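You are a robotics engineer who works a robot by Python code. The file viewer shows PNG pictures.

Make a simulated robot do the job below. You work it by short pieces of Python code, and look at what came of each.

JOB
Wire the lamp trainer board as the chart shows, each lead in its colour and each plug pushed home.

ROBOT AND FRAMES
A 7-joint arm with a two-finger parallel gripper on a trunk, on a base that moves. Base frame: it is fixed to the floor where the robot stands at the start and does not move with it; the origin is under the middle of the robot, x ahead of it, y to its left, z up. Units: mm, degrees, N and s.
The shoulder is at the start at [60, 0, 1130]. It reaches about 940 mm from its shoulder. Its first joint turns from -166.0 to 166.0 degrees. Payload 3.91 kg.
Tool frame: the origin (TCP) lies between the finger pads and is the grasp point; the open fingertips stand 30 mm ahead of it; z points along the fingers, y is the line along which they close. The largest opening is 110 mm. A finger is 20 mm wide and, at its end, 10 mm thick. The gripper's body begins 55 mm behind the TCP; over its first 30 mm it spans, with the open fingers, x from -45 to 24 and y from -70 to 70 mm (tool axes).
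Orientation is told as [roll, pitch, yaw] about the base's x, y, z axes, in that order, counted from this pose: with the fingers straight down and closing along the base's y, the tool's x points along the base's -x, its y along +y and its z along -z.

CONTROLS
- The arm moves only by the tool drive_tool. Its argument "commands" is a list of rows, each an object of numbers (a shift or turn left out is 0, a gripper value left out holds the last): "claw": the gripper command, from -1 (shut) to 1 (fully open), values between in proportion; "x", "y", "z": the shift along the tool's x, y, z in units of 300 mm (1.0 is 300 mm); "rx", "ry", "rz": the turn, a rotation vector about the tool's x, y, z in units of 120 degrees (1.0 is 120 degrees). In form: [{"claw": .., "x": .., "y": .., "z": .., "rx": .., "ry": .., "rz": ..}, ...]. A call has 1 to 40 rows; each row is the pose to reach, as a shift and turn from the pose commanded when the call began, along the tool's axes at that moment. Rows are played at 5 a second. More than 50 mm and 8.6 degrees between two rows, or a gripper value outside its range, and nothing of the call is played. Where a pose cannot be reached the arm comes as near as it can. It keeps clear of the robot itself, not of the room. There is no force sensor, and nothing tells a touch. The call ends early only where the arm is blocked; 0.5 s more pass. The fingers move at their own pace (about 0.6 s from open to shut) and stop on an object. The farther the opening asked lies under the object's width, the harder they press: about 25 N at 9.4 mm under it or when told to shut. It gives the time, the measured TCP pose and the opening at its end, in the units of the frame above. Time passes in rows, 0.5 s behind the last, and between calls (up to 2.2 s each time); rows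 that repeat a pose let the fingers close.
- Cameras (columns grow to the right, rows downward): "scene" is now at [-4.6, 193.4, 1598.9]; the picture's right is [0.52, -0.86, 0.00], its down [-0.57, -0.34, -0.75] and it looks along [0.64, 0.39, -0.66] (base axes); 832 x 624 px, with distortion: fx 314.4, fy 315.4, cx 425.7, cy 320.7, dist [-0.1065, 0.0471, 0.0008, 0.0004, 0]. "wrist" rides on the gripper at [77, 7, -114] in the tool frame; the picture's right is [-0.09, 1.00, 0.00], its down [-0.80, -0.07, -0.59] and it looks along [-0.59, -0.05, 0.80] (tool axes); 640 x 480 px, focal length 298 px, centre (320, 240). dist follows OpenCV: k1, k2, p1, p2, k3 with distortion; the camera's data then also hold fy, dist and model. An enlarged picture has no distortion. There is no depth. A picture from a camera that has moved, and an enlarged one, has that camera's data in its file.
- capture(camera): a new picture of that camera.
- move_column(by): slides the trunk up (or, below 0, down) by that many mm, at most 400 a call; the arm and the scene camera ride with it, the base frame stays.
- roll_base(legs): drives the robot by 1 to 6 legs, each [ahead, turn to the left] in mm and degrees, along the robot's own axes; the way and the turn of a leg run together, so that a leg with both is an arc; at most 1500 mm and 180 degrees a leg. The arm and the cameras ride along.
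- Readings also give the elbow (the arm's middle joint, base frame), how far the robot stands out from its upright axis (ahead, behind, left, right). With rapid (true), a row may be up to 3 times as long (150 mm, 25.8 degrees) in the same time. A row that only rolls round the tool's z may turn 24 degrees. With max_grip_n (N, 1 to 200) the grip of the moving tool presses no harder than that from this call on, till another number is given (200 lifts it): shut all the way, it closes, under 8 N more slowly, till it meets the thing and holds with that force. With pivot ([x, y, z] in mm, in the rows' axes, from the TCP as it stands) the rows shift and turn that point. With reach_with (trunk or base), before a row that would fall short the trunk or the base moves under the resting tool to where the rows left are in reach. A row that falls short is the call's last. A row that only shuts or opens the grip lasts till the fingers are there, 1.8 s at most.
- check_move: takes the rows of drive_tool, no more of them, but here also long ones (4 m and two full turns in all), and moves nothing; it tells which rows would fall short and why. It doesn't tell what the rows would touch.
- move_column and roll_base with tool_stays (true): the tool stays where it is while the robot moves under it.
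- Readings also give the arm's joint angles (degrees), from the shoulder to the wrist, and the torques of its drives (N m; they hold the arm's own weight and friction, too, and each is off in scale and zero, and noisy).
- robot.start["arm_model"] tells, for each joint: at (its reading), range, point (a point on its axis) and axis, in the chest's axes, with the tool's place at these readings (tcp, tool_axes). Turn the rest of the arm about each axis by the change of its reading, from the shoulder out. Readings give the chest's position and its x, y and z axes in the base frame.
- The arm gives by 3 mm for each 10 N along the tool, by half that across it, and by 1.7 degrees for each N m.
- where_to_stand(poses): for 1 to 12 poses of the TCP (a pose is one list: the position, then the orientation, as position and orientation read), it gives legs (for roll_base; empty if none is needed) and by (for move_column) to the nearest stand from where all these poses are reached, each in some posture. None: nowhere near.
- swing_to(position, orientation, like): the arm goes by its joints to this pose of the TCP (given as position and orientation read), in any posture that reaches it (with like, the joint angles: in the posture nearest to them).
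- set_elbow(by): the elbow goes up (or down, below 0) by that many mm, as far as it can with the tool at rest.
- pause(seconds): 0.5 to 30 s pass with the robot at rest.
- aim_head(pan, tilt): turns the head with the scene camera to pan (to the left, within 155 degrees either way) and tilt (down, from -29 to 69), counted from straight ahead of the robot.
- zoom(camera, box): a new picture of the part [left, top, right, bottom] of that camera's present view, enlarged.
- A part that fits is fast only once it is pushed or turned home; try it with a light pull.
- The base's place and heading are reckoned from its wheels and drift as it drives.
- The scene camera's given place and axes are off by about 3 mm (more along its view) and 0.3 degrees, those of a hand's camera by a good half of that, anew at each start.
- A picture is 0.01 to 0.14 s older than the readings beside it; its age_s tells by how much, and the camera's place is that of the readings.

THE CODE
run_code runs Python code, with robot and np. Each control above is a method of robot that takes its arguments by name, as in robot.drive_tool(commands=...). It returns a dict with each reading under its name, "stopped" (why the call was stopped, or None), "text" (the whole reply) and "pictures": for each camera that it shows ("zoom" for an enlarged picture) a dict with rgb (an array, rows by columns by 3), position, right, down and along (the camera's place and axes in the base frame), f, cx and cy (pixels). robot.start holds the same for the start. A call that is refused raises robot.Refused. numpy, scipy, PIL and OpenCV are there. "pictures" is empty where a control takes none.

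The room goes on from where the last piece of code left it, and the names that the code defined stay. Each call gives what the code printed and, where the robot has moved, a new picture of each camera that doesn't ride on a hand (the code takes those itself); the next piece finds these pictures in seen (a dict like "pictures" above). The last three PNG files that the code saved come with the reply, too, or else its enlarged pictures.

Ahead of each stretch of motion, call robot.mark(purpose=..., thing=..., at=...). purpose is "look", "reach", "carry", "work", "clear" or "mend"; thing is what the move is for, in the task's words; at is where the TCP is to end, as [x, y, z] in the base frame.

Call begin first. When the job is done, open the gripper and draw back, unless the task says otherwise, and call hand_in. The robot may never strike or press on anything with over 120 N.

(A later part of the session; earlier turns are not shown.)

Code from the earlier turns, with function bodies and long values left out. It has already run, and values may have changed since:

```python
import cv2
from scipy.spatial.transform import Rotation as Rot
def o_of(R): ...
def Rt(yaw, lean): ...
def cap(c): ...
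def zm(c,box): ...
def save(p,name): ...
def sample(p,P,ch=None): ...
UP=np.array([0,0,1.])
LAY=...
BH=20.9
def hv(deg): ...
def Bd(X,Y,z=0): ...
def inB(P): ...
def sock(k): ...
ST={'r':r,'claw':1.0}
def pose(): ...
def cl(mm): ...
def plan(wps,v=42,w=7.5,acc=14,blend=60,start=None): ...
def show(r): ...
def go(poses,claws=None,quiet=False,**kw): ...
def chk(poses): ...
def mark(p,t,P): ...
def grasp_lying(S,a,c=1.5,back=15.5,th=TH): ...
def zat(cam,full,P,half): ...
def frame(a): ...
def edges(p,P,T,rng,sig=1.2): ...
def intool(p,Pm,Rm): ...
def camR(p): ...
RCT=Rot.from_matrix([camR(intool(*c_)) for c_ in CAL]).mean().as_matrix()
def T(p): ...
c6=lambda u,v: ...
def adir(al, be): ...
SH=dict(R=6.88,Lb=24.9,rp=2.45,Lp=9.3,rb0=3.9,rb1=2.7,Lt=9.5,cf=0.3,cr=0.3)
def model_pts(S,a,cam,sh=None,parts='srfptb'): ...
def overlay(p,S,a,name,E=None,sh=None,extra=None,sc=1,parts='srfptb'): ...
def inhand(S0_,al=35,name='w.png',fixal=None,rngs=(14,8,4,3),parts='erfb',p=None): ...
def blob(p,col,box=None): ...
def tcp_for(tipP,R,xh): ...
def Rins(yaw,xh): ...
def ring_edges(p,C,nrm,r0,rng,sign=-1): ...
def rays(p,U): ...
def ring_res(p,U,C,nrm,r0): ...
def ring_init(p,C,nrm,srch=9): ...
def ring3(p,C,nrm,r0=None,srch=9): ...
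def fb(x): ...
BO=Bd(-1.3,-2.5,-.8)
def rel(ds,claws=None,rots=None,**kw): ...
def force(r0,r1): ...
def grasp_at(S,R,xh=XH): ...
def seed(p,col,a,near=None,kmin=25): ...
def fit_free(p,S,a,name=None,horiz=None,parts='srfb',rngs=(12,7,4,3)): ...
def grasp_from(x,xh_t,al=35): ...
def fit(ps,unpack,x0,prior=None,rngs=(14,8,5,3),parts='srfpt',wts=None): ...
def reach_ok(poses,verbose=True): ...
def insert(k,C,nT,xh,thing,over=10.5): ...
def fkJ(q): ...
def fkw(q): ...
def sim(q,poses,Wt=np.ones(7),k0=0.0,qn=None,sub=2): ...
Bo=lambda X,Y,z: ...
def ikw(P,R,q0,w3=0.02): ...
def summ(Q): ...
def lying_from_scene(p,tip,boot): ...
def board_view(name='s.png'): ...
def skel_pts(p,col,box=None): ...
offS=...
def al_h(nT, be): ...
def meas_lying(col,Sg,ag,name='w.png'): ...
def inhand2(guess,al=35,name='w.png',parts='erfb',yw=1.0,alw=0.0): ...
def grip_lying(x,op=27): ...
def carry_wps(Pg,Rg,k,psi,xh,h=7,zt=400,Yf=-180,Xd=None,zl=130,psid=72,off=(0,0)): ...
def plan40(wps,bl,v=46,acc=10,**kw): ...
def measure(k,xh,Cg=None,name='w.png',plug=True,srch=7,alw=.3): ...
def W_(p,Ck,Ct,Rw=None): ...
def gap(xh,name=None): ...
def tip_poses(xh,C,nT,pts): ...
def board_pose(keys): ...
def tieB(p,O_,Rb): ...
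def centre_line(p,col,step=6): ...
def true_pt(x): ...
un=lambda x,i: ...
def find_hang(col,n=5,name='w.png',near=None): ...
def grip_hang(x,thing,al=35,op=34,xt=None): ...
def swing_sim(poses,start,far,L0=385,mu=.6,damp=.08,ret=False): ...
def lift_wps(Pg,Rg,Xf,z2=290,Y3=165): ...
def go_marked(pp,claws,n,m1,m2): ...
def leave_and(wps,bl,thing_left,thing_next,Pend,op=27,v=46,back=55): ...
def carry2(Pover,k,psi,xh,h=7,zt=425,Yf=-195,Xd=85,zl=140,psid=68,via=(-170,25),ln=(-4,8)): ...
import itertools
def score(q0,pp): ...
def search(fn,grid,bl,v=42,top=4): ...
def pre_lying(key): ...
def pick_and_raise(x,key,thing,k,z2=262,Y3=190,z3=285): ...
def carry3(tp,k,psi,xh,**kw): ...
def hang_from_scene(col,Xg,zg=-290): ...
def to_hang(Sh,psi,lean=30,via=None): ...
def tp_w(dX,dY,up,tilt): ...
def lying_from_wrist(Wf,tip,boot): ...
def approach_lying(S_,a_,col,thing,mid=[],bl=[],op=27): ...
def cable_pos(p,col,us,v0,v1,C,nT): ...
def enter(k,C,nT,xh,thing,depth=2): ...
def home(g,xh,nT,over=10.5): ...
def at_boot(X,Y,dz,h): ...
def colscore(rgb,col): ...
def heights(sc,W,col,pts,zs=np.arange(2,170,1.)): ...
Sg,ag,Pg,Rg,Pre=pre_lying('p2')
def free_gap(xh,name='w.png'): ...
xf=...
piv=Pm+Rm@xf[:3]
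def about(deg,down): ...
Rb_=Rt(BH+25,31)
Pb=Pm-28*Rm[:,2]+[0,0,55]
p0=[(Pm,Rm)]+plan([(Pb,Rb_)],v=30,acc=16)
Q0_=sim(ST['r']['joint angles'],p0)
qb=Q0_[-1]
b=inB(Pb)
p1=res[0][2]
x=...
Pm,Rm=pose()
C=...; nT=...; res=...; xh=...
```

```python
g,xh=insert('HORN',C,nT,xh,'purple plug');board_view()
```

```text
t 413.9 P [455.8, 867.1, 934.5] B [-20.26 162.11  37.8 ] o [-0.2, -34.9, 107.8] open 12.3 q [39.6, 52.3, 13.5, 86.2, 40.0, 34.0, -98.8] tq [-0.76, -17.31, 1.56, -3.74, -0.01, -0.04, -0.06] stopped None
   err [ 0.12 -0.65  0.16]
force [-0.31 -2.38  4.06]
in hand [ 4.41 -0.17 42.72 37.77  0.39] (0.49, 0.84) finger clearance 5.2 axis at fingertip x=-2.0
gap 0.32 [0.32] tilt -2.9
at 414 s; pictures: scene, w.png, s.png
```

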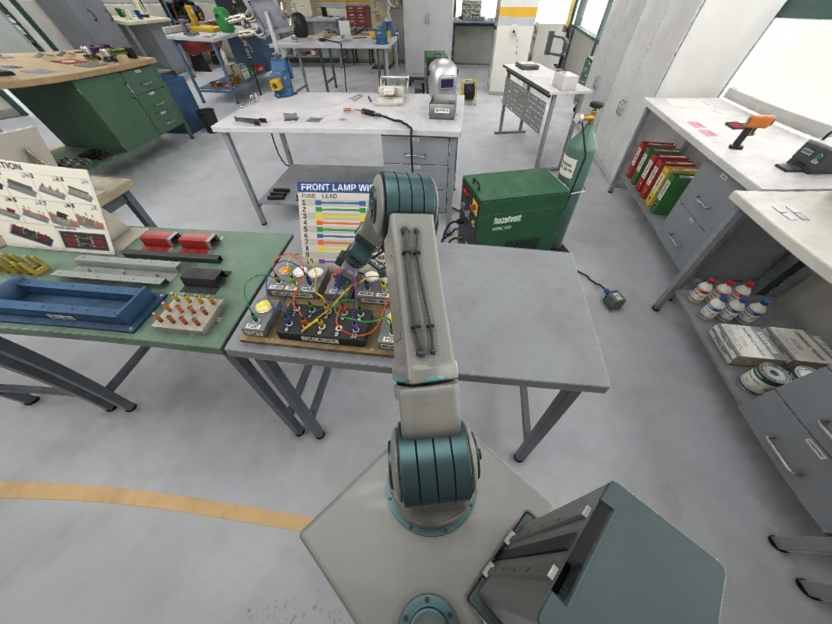

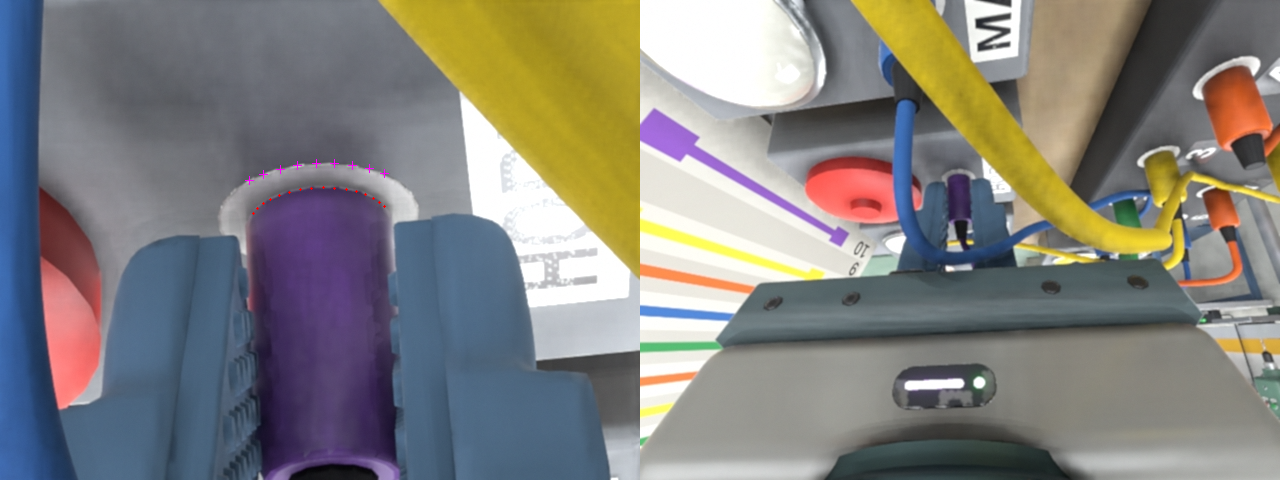

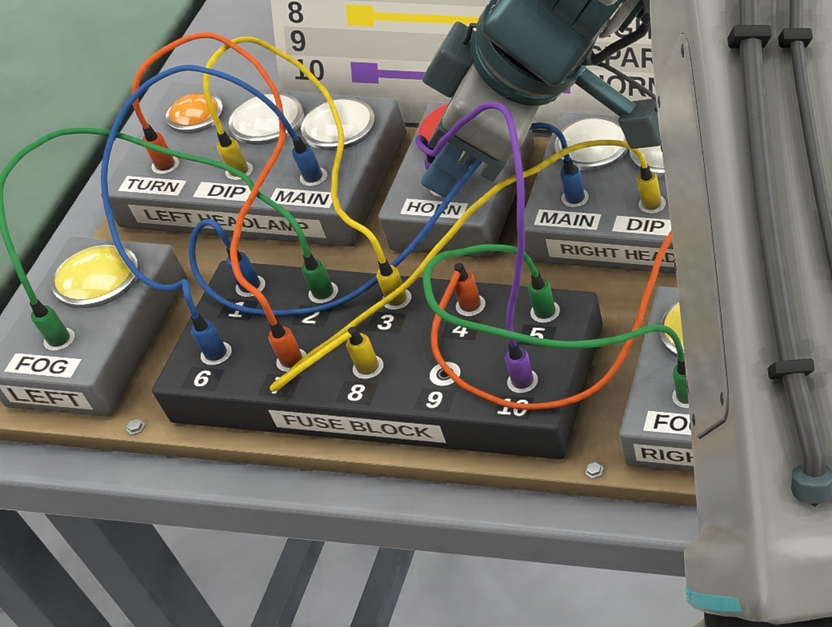

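```python
Pm,Rm=pose();xf=xh.copy();piv=Pm+Rm@xf[:3];mark('work','press the purple plug flush in HORN',Pm)
go([about(1.5,3),about(2.9,4.5),about(2.9,.5)])
g,xh=gap(xh,'w.png')
if g<.4:
    Pm,Rm=pose();Pb=Pm-70*Rm[:,2]+[0,0,12];Pe=Bd(-330,175,235);Re=Rt(BH+92,25)
    p0=[(Pm,Rm)]+plan([(Pb,Rm)],v=28,acc=14)
    p1=plan40([(Bd(-150,175,195),Rt(BH+88,33)),(Pe,Re)],[70],v=42,acc=12,start=(Pb,Rm));summ(sim(ST['r']['joint angles'],p0+p1))
    if reach_ok(p0+p1):
        mark('clear','purple plug',Pb);go(p0,[cl(20.5)]*len(p0));WC=cap('wrist')
        Sx=cap('scene');s=zm('scene',[280,245,420,350]);save(np.hstack([cv2.resize(WC['rgb'],(832,624)),cv2.resize(s['rgb'],(832,624))]),'s.png')
```

```text
t 414.7 P [456.6, 866.3, 934.1] B [-21.29 162.57  37.4 ] o [-0.2, -37.9, 107.8] open 12.3 q [42.7, 52.9, 16.8, 87.3, 42.1, 32.8, -102.7] tq [-0.19, -17.58, 1.81, -3.04, 0.03, 0.01, -0.07] stopped None
   err [0.23 0.98 1.2 ]
in hand [ 4.79 -0.16 42.16 37.96  0.25] (1.05, 0.47) finger clearance 5.0 axis at fingertip x=-1.3
gap -0.86 [-0.86, 0.08, 0.98, 1.46, 1.84, 3.04, 4.06, 5.08, 5.56, 6.04, 6.48, 7.48, 7.9, 8.84] tilt -0.2
  min [  43.   32.    4.   83.   24.   33. -107.] max [ 62.  53.  17.  91.  42.  70. -98.] end [  62.   32.    4.   83.   24.   70. -107.] maxstep [3. 3. 2. 1. 2. 5. 2.]
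17 rows: every row is in reach
t 416.7 P [469.0, 826.1, 999.2] B [-63.27 159.82 102.5 ] o [-0.4, -37.7, 107.8] open 20.7 q [45.3, 44.0, 14.3, 91.6, 42.5, 39.1, -102.5] tq [-0.13, -17.7, 1.86, -4.54, 0.33, 0.22, -0.03] stopped None
   err [-0.51  0.82 -2.14]
at 417 s; pictures: scene, w.png, s.png
```

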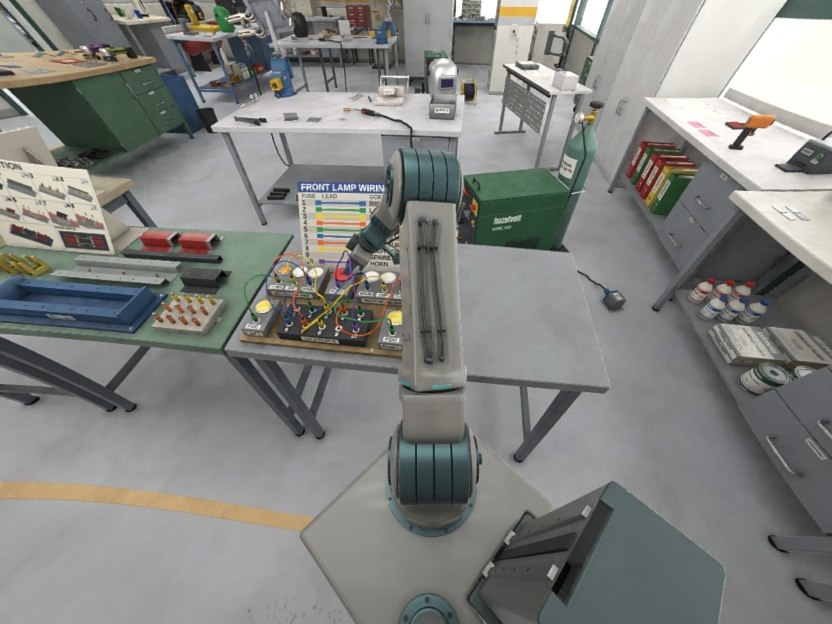

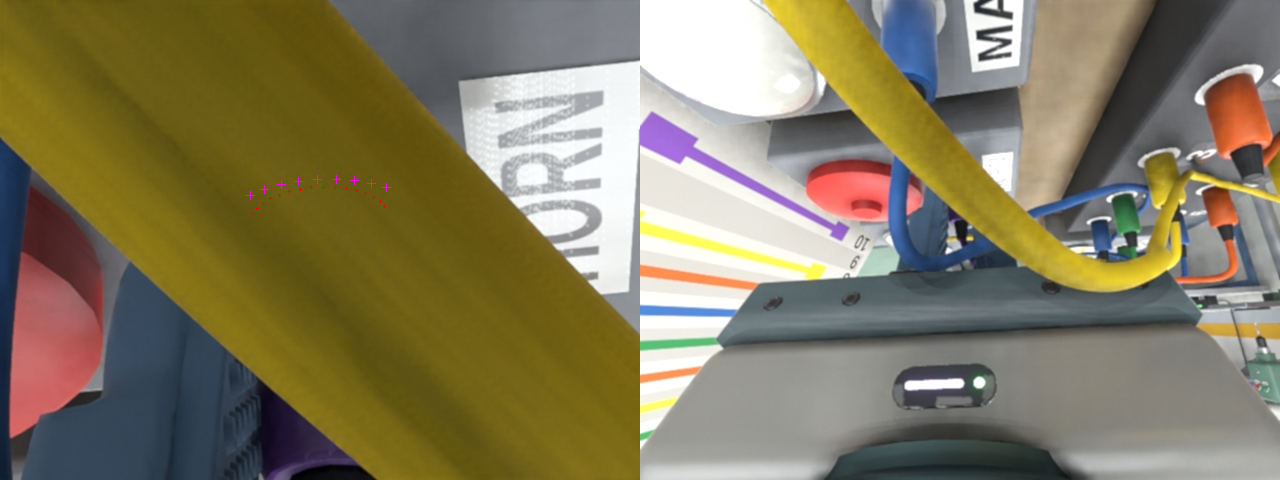

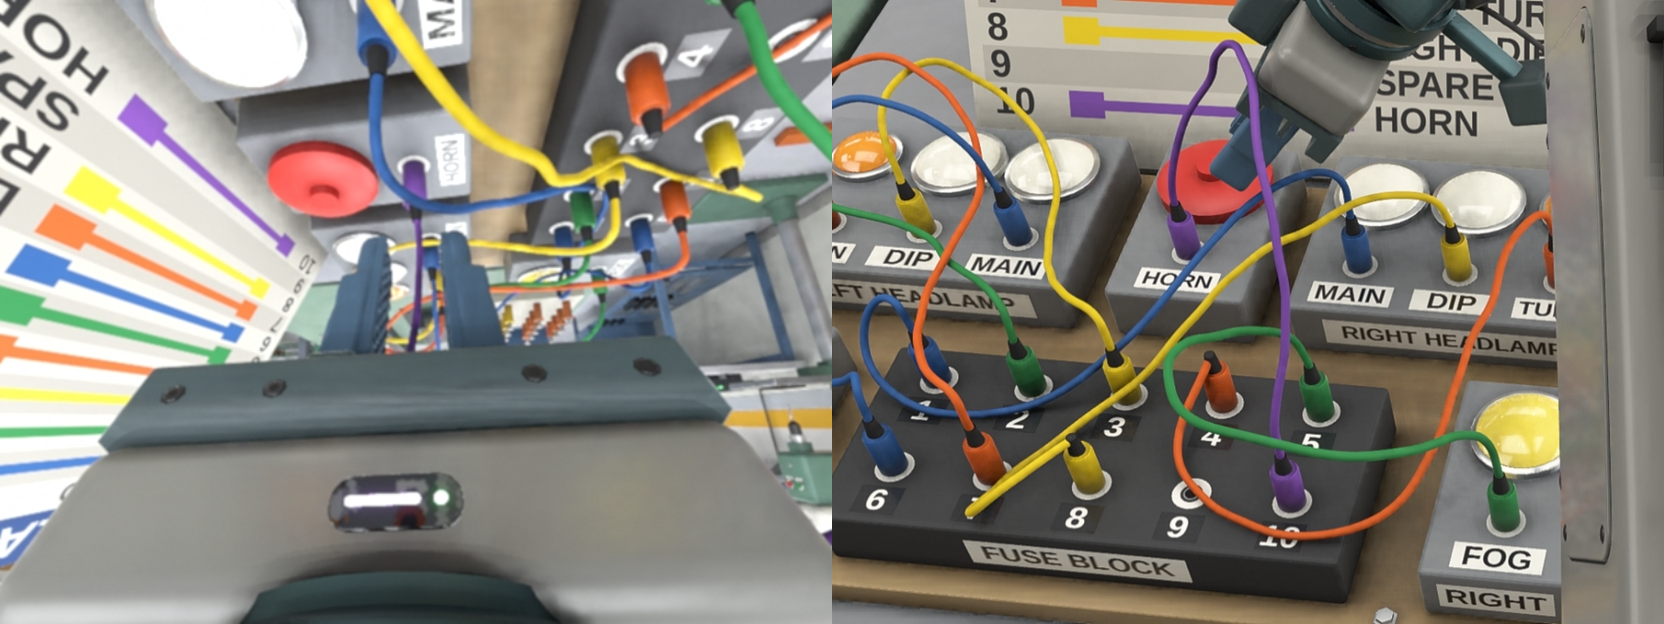

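```python
Pm,Rm=pose();Wf=cap('wrist');nT=RCT@camR(Wf).T@UP;ims=[]
def seat(k,Wf,Pm,Rm,nT):
    Cg=Rm.T@(sock(k)-Pm);p=T(zat('wrist',T(Wf),Cg+12*nT,45))
    try:
        C,U,q2=ring3(p,Cg,nT,srch=5)
        # plug centred on the ring; unknown height and tilt
        e1=np.cross([0,1,0],nT);e1/=np.linalg.norm(e1);e2=np.cross(nT,e1)
        def un(x,i):
            a=-nT+np.radians(x[1])*e1+np.radians(x[2])*e2;a/=np.linalg.norm(a);return C+x[0]*nT,a,SH
        x,Es,q=fit([p],un,[0.2,0,0],rngs=(7,4,3),parts='serfb')
        print(k,'ring',q2,'plug',q,'height %.2f tilt %.1f %.1f'%tuple(x));S_,a_,_=un(x,0)
        return overlay(p,S_,a_,None,U,sc=1)
    except Exception as e:
        print(k,e);return p['rgb']
for k_ in ['H','4','8','7']: ims.append(seat(k_,Wf,Pm,Rm,nT))
ims=[cv2.resize(i_,(640,480)) for i_ in ims];save(np.vstack([np.hstack(ims[:2]),np.hstack(ims[2:])]),'w.png')
```

```text
H ring (65, 0.04) plug (0.7, 0.7) height -0.16 tilt -1.1 -0.0
4 ring (65, 0.022) plug (1.15, 0.53) height 0.09 tilt -2.0 1.7
8 ring (65, 0.025) plug (0.49, 0.91) height 0.03 tilt -1.6 -0.2
7 ring (35, 0.024) plug (0.28, 0.91) height 0.05 tilt -1.0 0.2
at 417 s; pictures: w.png
```

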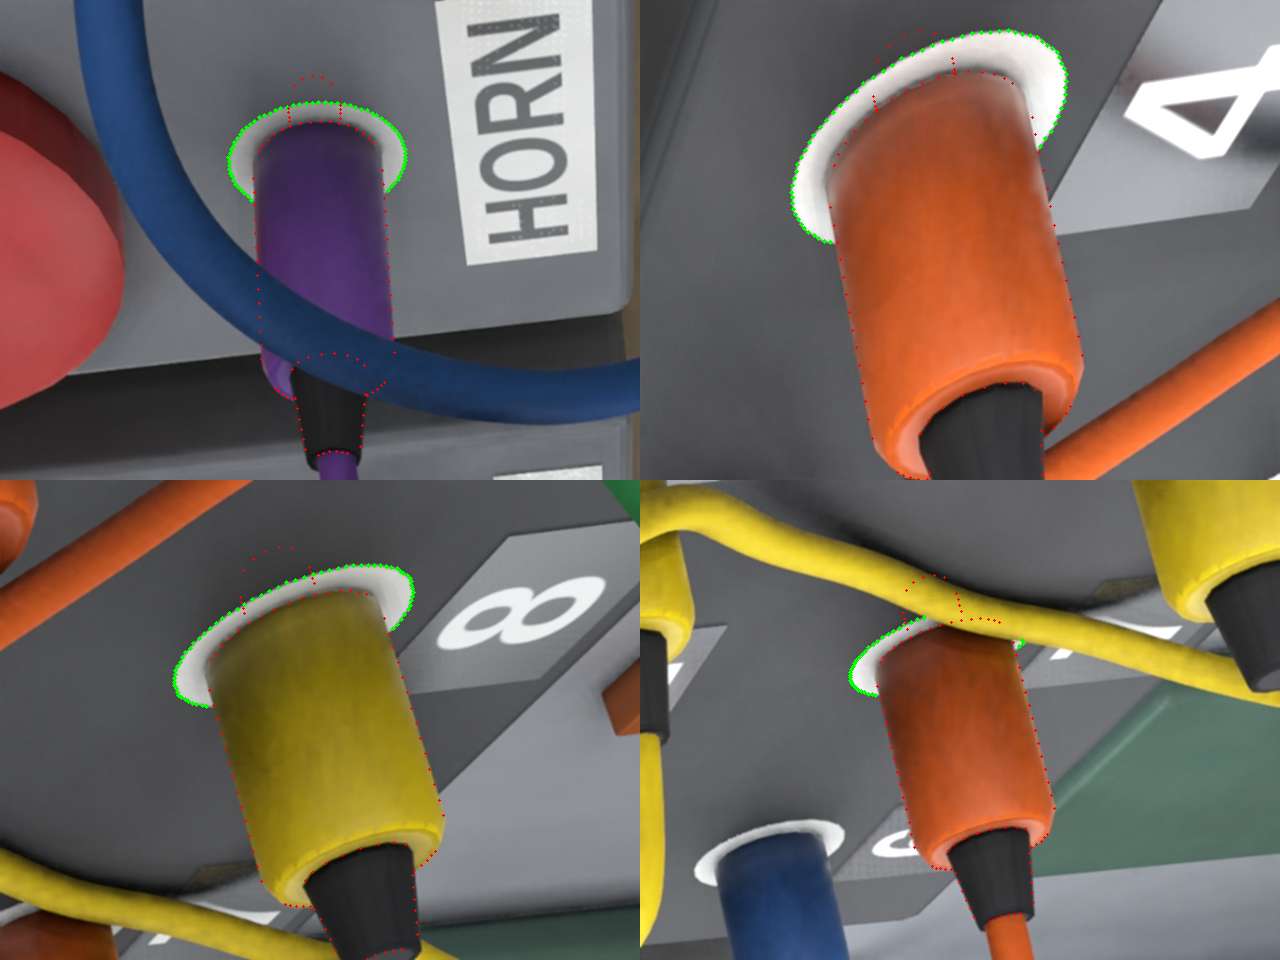

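```python
Pe=Bd(-330,170,215);Re=Rt(BH+92,25)
p1=plan40([(Bd(-140,170,190),Rt(BH+88,35)),(Pe,Re)],[70],v=42,acc=12);summ(sim(ST['r']['joint angles'],p1))
if reach_ok(p1):
    mark('clear','lamp trainer board',Pe);go(p1,[cl(20.5)]*4+[1]*(len(p1)-4))
Sx=cap('scene');s=zm('scene',[235,175,455,365]);save(s['rgb'],'s.png')
Pm,Rm=pose();Wf=cap('wrist');nT=RCT@camR(Wf).T@UP
ims=[cv2.resize(seat(k_,Wf,Pm,Rm,nT),(480,360)) for k_ in ['RT','RD','RM','RF','5','10']]
save(np.vstack([np.hstack(ims[:3]),np.hstack(ims[3:])]),'w.png')
```

```text
min [  45.   33.    3.   86.   25.   40. -109.] max [  61.   44.   14.   91.   42.   68. -100.] end [  61.   33.    3.   86.   25.   68. -109.] maxstep [2. 3. 2. 1. 2. 5. 2.]
11 rows: every row is in reach
t 419.4 P [576.8, 581.3, 1112.3] B [-330.42  173.19  215.6 ] o [0.2, -24.9, 113.0] open 109.3 q [61.2, 32.9, 3.5, 85.0, 24.8, 67.8, -108.4] tq [0.24, -16.24, 0.11, -5.2, 0.33, 0.27, -0.07] stopped None
   err [3.13 0.75 0.6 ]
RT ring (65, 0.02) plug (0.26, 0.98) height 0.53 tilt -2.6 -1.4
RD ring (43, 0.031) plug (0.26, 0.85) height 0.44 tilt -2.2 -0.2
RM ring (55, 0.022) plug (0.29, 0.85) height -0.03 tilt -0.6 0.3
RF ring (65, 0.024) plug (0.25, 1.0) height -0.05 tilt -1.3 -0.5
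5 ring (65, 0.046) plug (0.25, 0.95) height 0.23 tilt -0.2 -0.4
10 ring (52, 0.296) plug (1.32, 0.09) height -0.17 tilt -4.1 -3.0
at 419 s; pictures: scene, s.png, w.png
```

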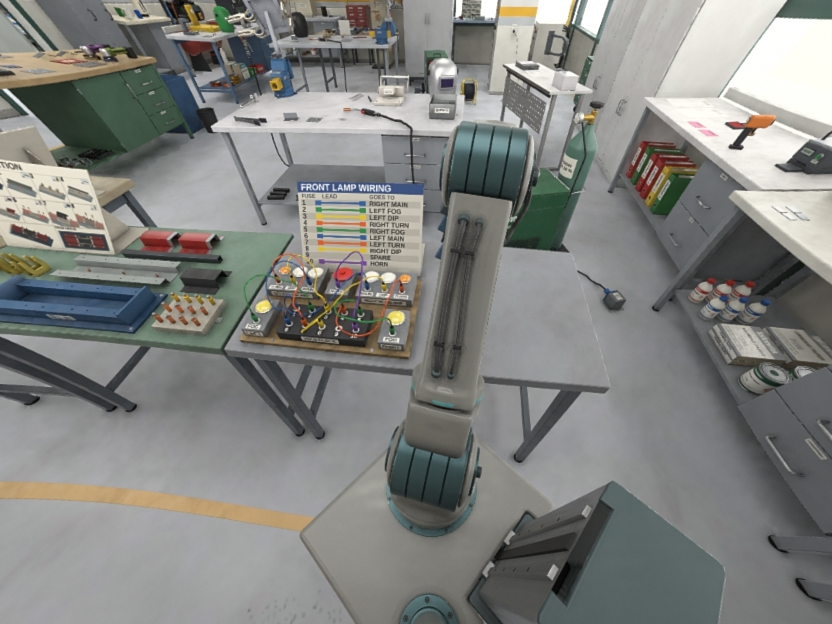

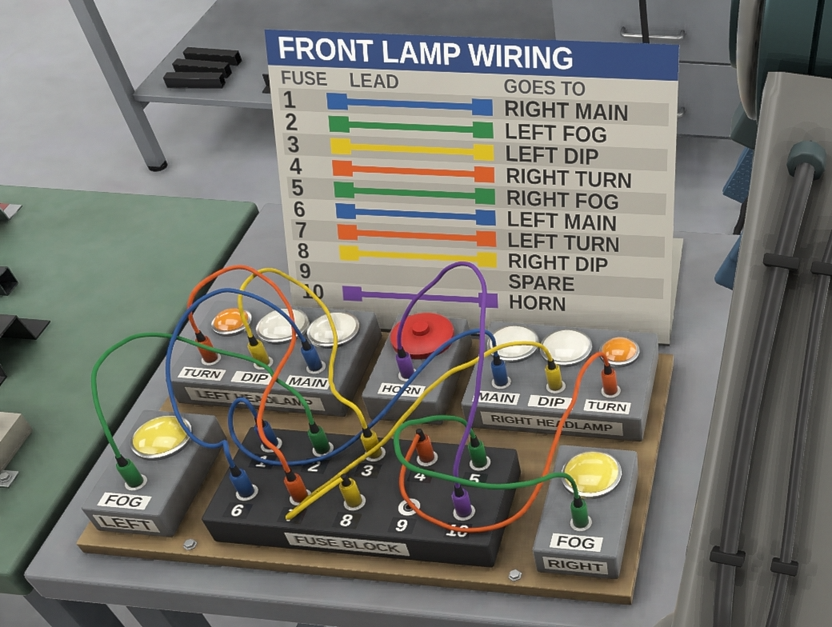

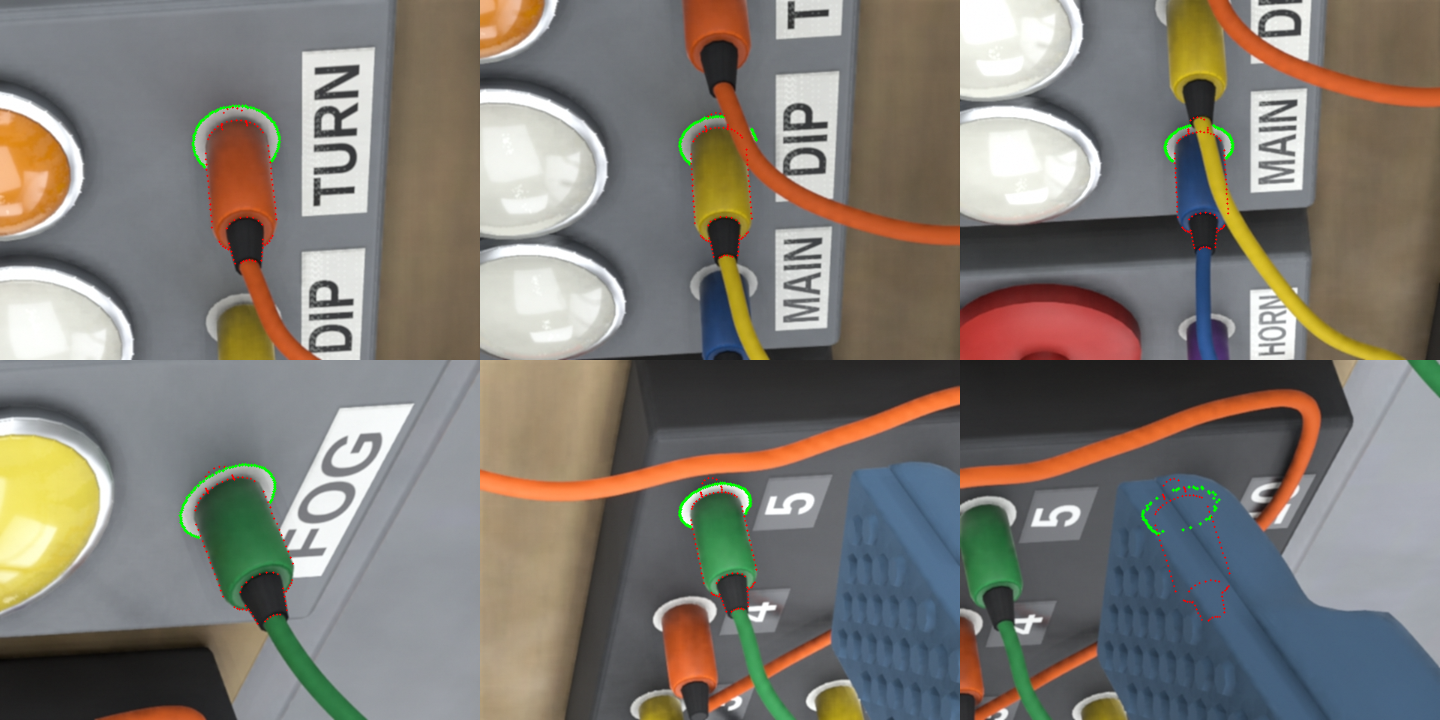

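```python
Sx=cap('scene');Sc=dict(Sx,position=Sx['position']-offS);ims=[]
e1=hv(BH+90);e2=hv(BH)
for k_ in ['1','2','3','4','5','6','7','8','10','LF','LT','LD','LM','H','RM','RD','RT','RF']:
    p=zat('scene',Sc,sock(k_)+[0,0,12],14);p=dict(p,position=p['position']-offS)
    try:
        C,U,q2=ring3(p,sock(k_),UP,srch=2)
        def un(x,i):
            a=-UP+np.radians(x[1])*e1+np.radians(x[2])*e2;a/=np.linalg.norm(a);return C+x[0]*UP,a,SH
        x,Es,q=fit([p],un,[0.2,0,0],rngs=(10,6,4),parts='serfb',prior=lambda x:np.array([x[1],x[2]])*.3)
        print(k_,'ring',q2,np.round(inB(C)-[*LAY[k_],0],1),'plug',q,'height %.2f tilt %.1f %.1f'%tuple(x))
    except Exception as e: print(k_,e)
    h_,w_=p['rgb'].shape[:2];im=cv2.resize(p['rgb'][:,w_//2-h_//3:w_//2+h_//3],(220,330));cv2.putText(im,k_,(5,25),0,.8,(255,0,255),2);ims.append(im)
save(np.vstack([np.hstack(ims[i:i+6]) for i in (0,6,12)]),'s.png')
```

```text
1 ring (59, 0.033) [ 3.6  3.6 -5.3] plug (0.97, 0.52) height -0.31 tilt 0.1 2.1
2 ring (51, 0.032) [ 3.4  3.9 -5.3] plug (0.39, 0.87) height -1.72 tilt -2.2 -2.5
3 ring (55, 0.036) [ 3.3  4.5 -5.8] plug (0.25, 0.92) height 0.02 tilt -1.1 -0.5
4 ring (66, 0.028) [ 2.3  3.6 -4.5] plug (0.52, 0.73) height -0.59 tilt -2.1 -3.5
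5 ring (65, 0.028) [ 1.8  3.2 -3.9] plug (0.24, 0.99) height -0.13 tilt -0.7 0.3
6 ring (66, 0.026) [ 3.6  3.5 -5.6] plug (0.24, 0.97) height -0.08 tilt -1.6 -0.8
7 ring (35, 0.027) [ 2.8  3.1 -4.8] plug (0.26, 0.9) height 0.19 tilt -0.9 -0.7
8 ring (66, 0.037) [ 2.7  3.5 -5.2] plug (0.49, 0.84) height -0.12 tilt -1.4 -0.6
10 ring (66, 0.027) [ 1.8  3.3 -4.5] plug (0.25, 1.0) height -0.11 tilt 0.6 -0.2
LF ring (66, 0.037) [ 5.3  4.  -6.7] plug (0.47, 1.0) height -0.14 tilt -1.2 -0.5
LT ring (66, 0.042) [ 6.   5.4 -6.4] plug (0.25, 0.91) height -0.09 tilt -0.9 -0.7
LD ring (55, 0.035) [ 6.3  6.7 -7.6] plug (0.43, 0.88) height 0.10 tilt -2.3 -0.8
LM ring (65, 0.045) [ 4.2  4.6 -5.2] plug (0.48, 0.9) height 0.14 tilt -2.9 0.3
H ring (35, 0.044) [ 3.7  5.3 -5.7] plug (0.41, 0.86) height -0.09 tilt -0.3 -0.3
RM ring (66, 0.036) [ 2.8  5.4 -5.4] plug (0.25, 0.99) height -0.20 tilt -0.4 -1.1
RD ring (65, 0.038) [ 2.4  5.5 -5.3] plug (0.46, 0.94) height -0.13 tilt -3.0 -0.4
RT ring (65, 0.039) [ 2.1  6.4 -6. ] plug (0.49, 0.94) height -0.12 tilt -3.1 0.5
RF ring (65, 0.031) [ 1.8  5.8 -7.3] plug (0.26, 0.97) height -0.37 tilt -1.0 -0.7
at 419 s; pictures: s.png
```

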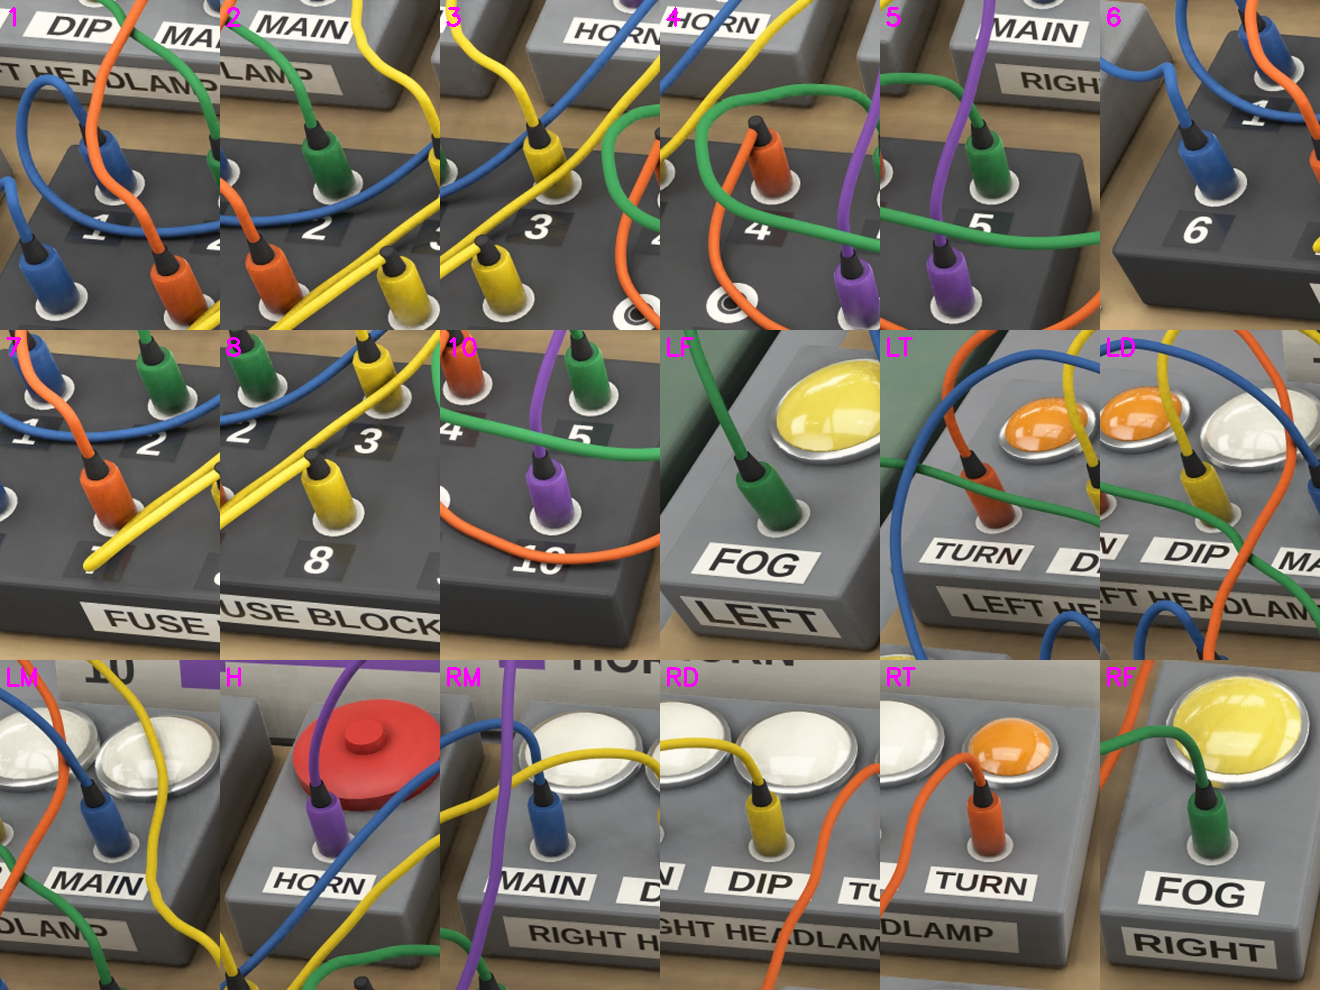

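Request:
hand_in()

```text
Handed in.
```

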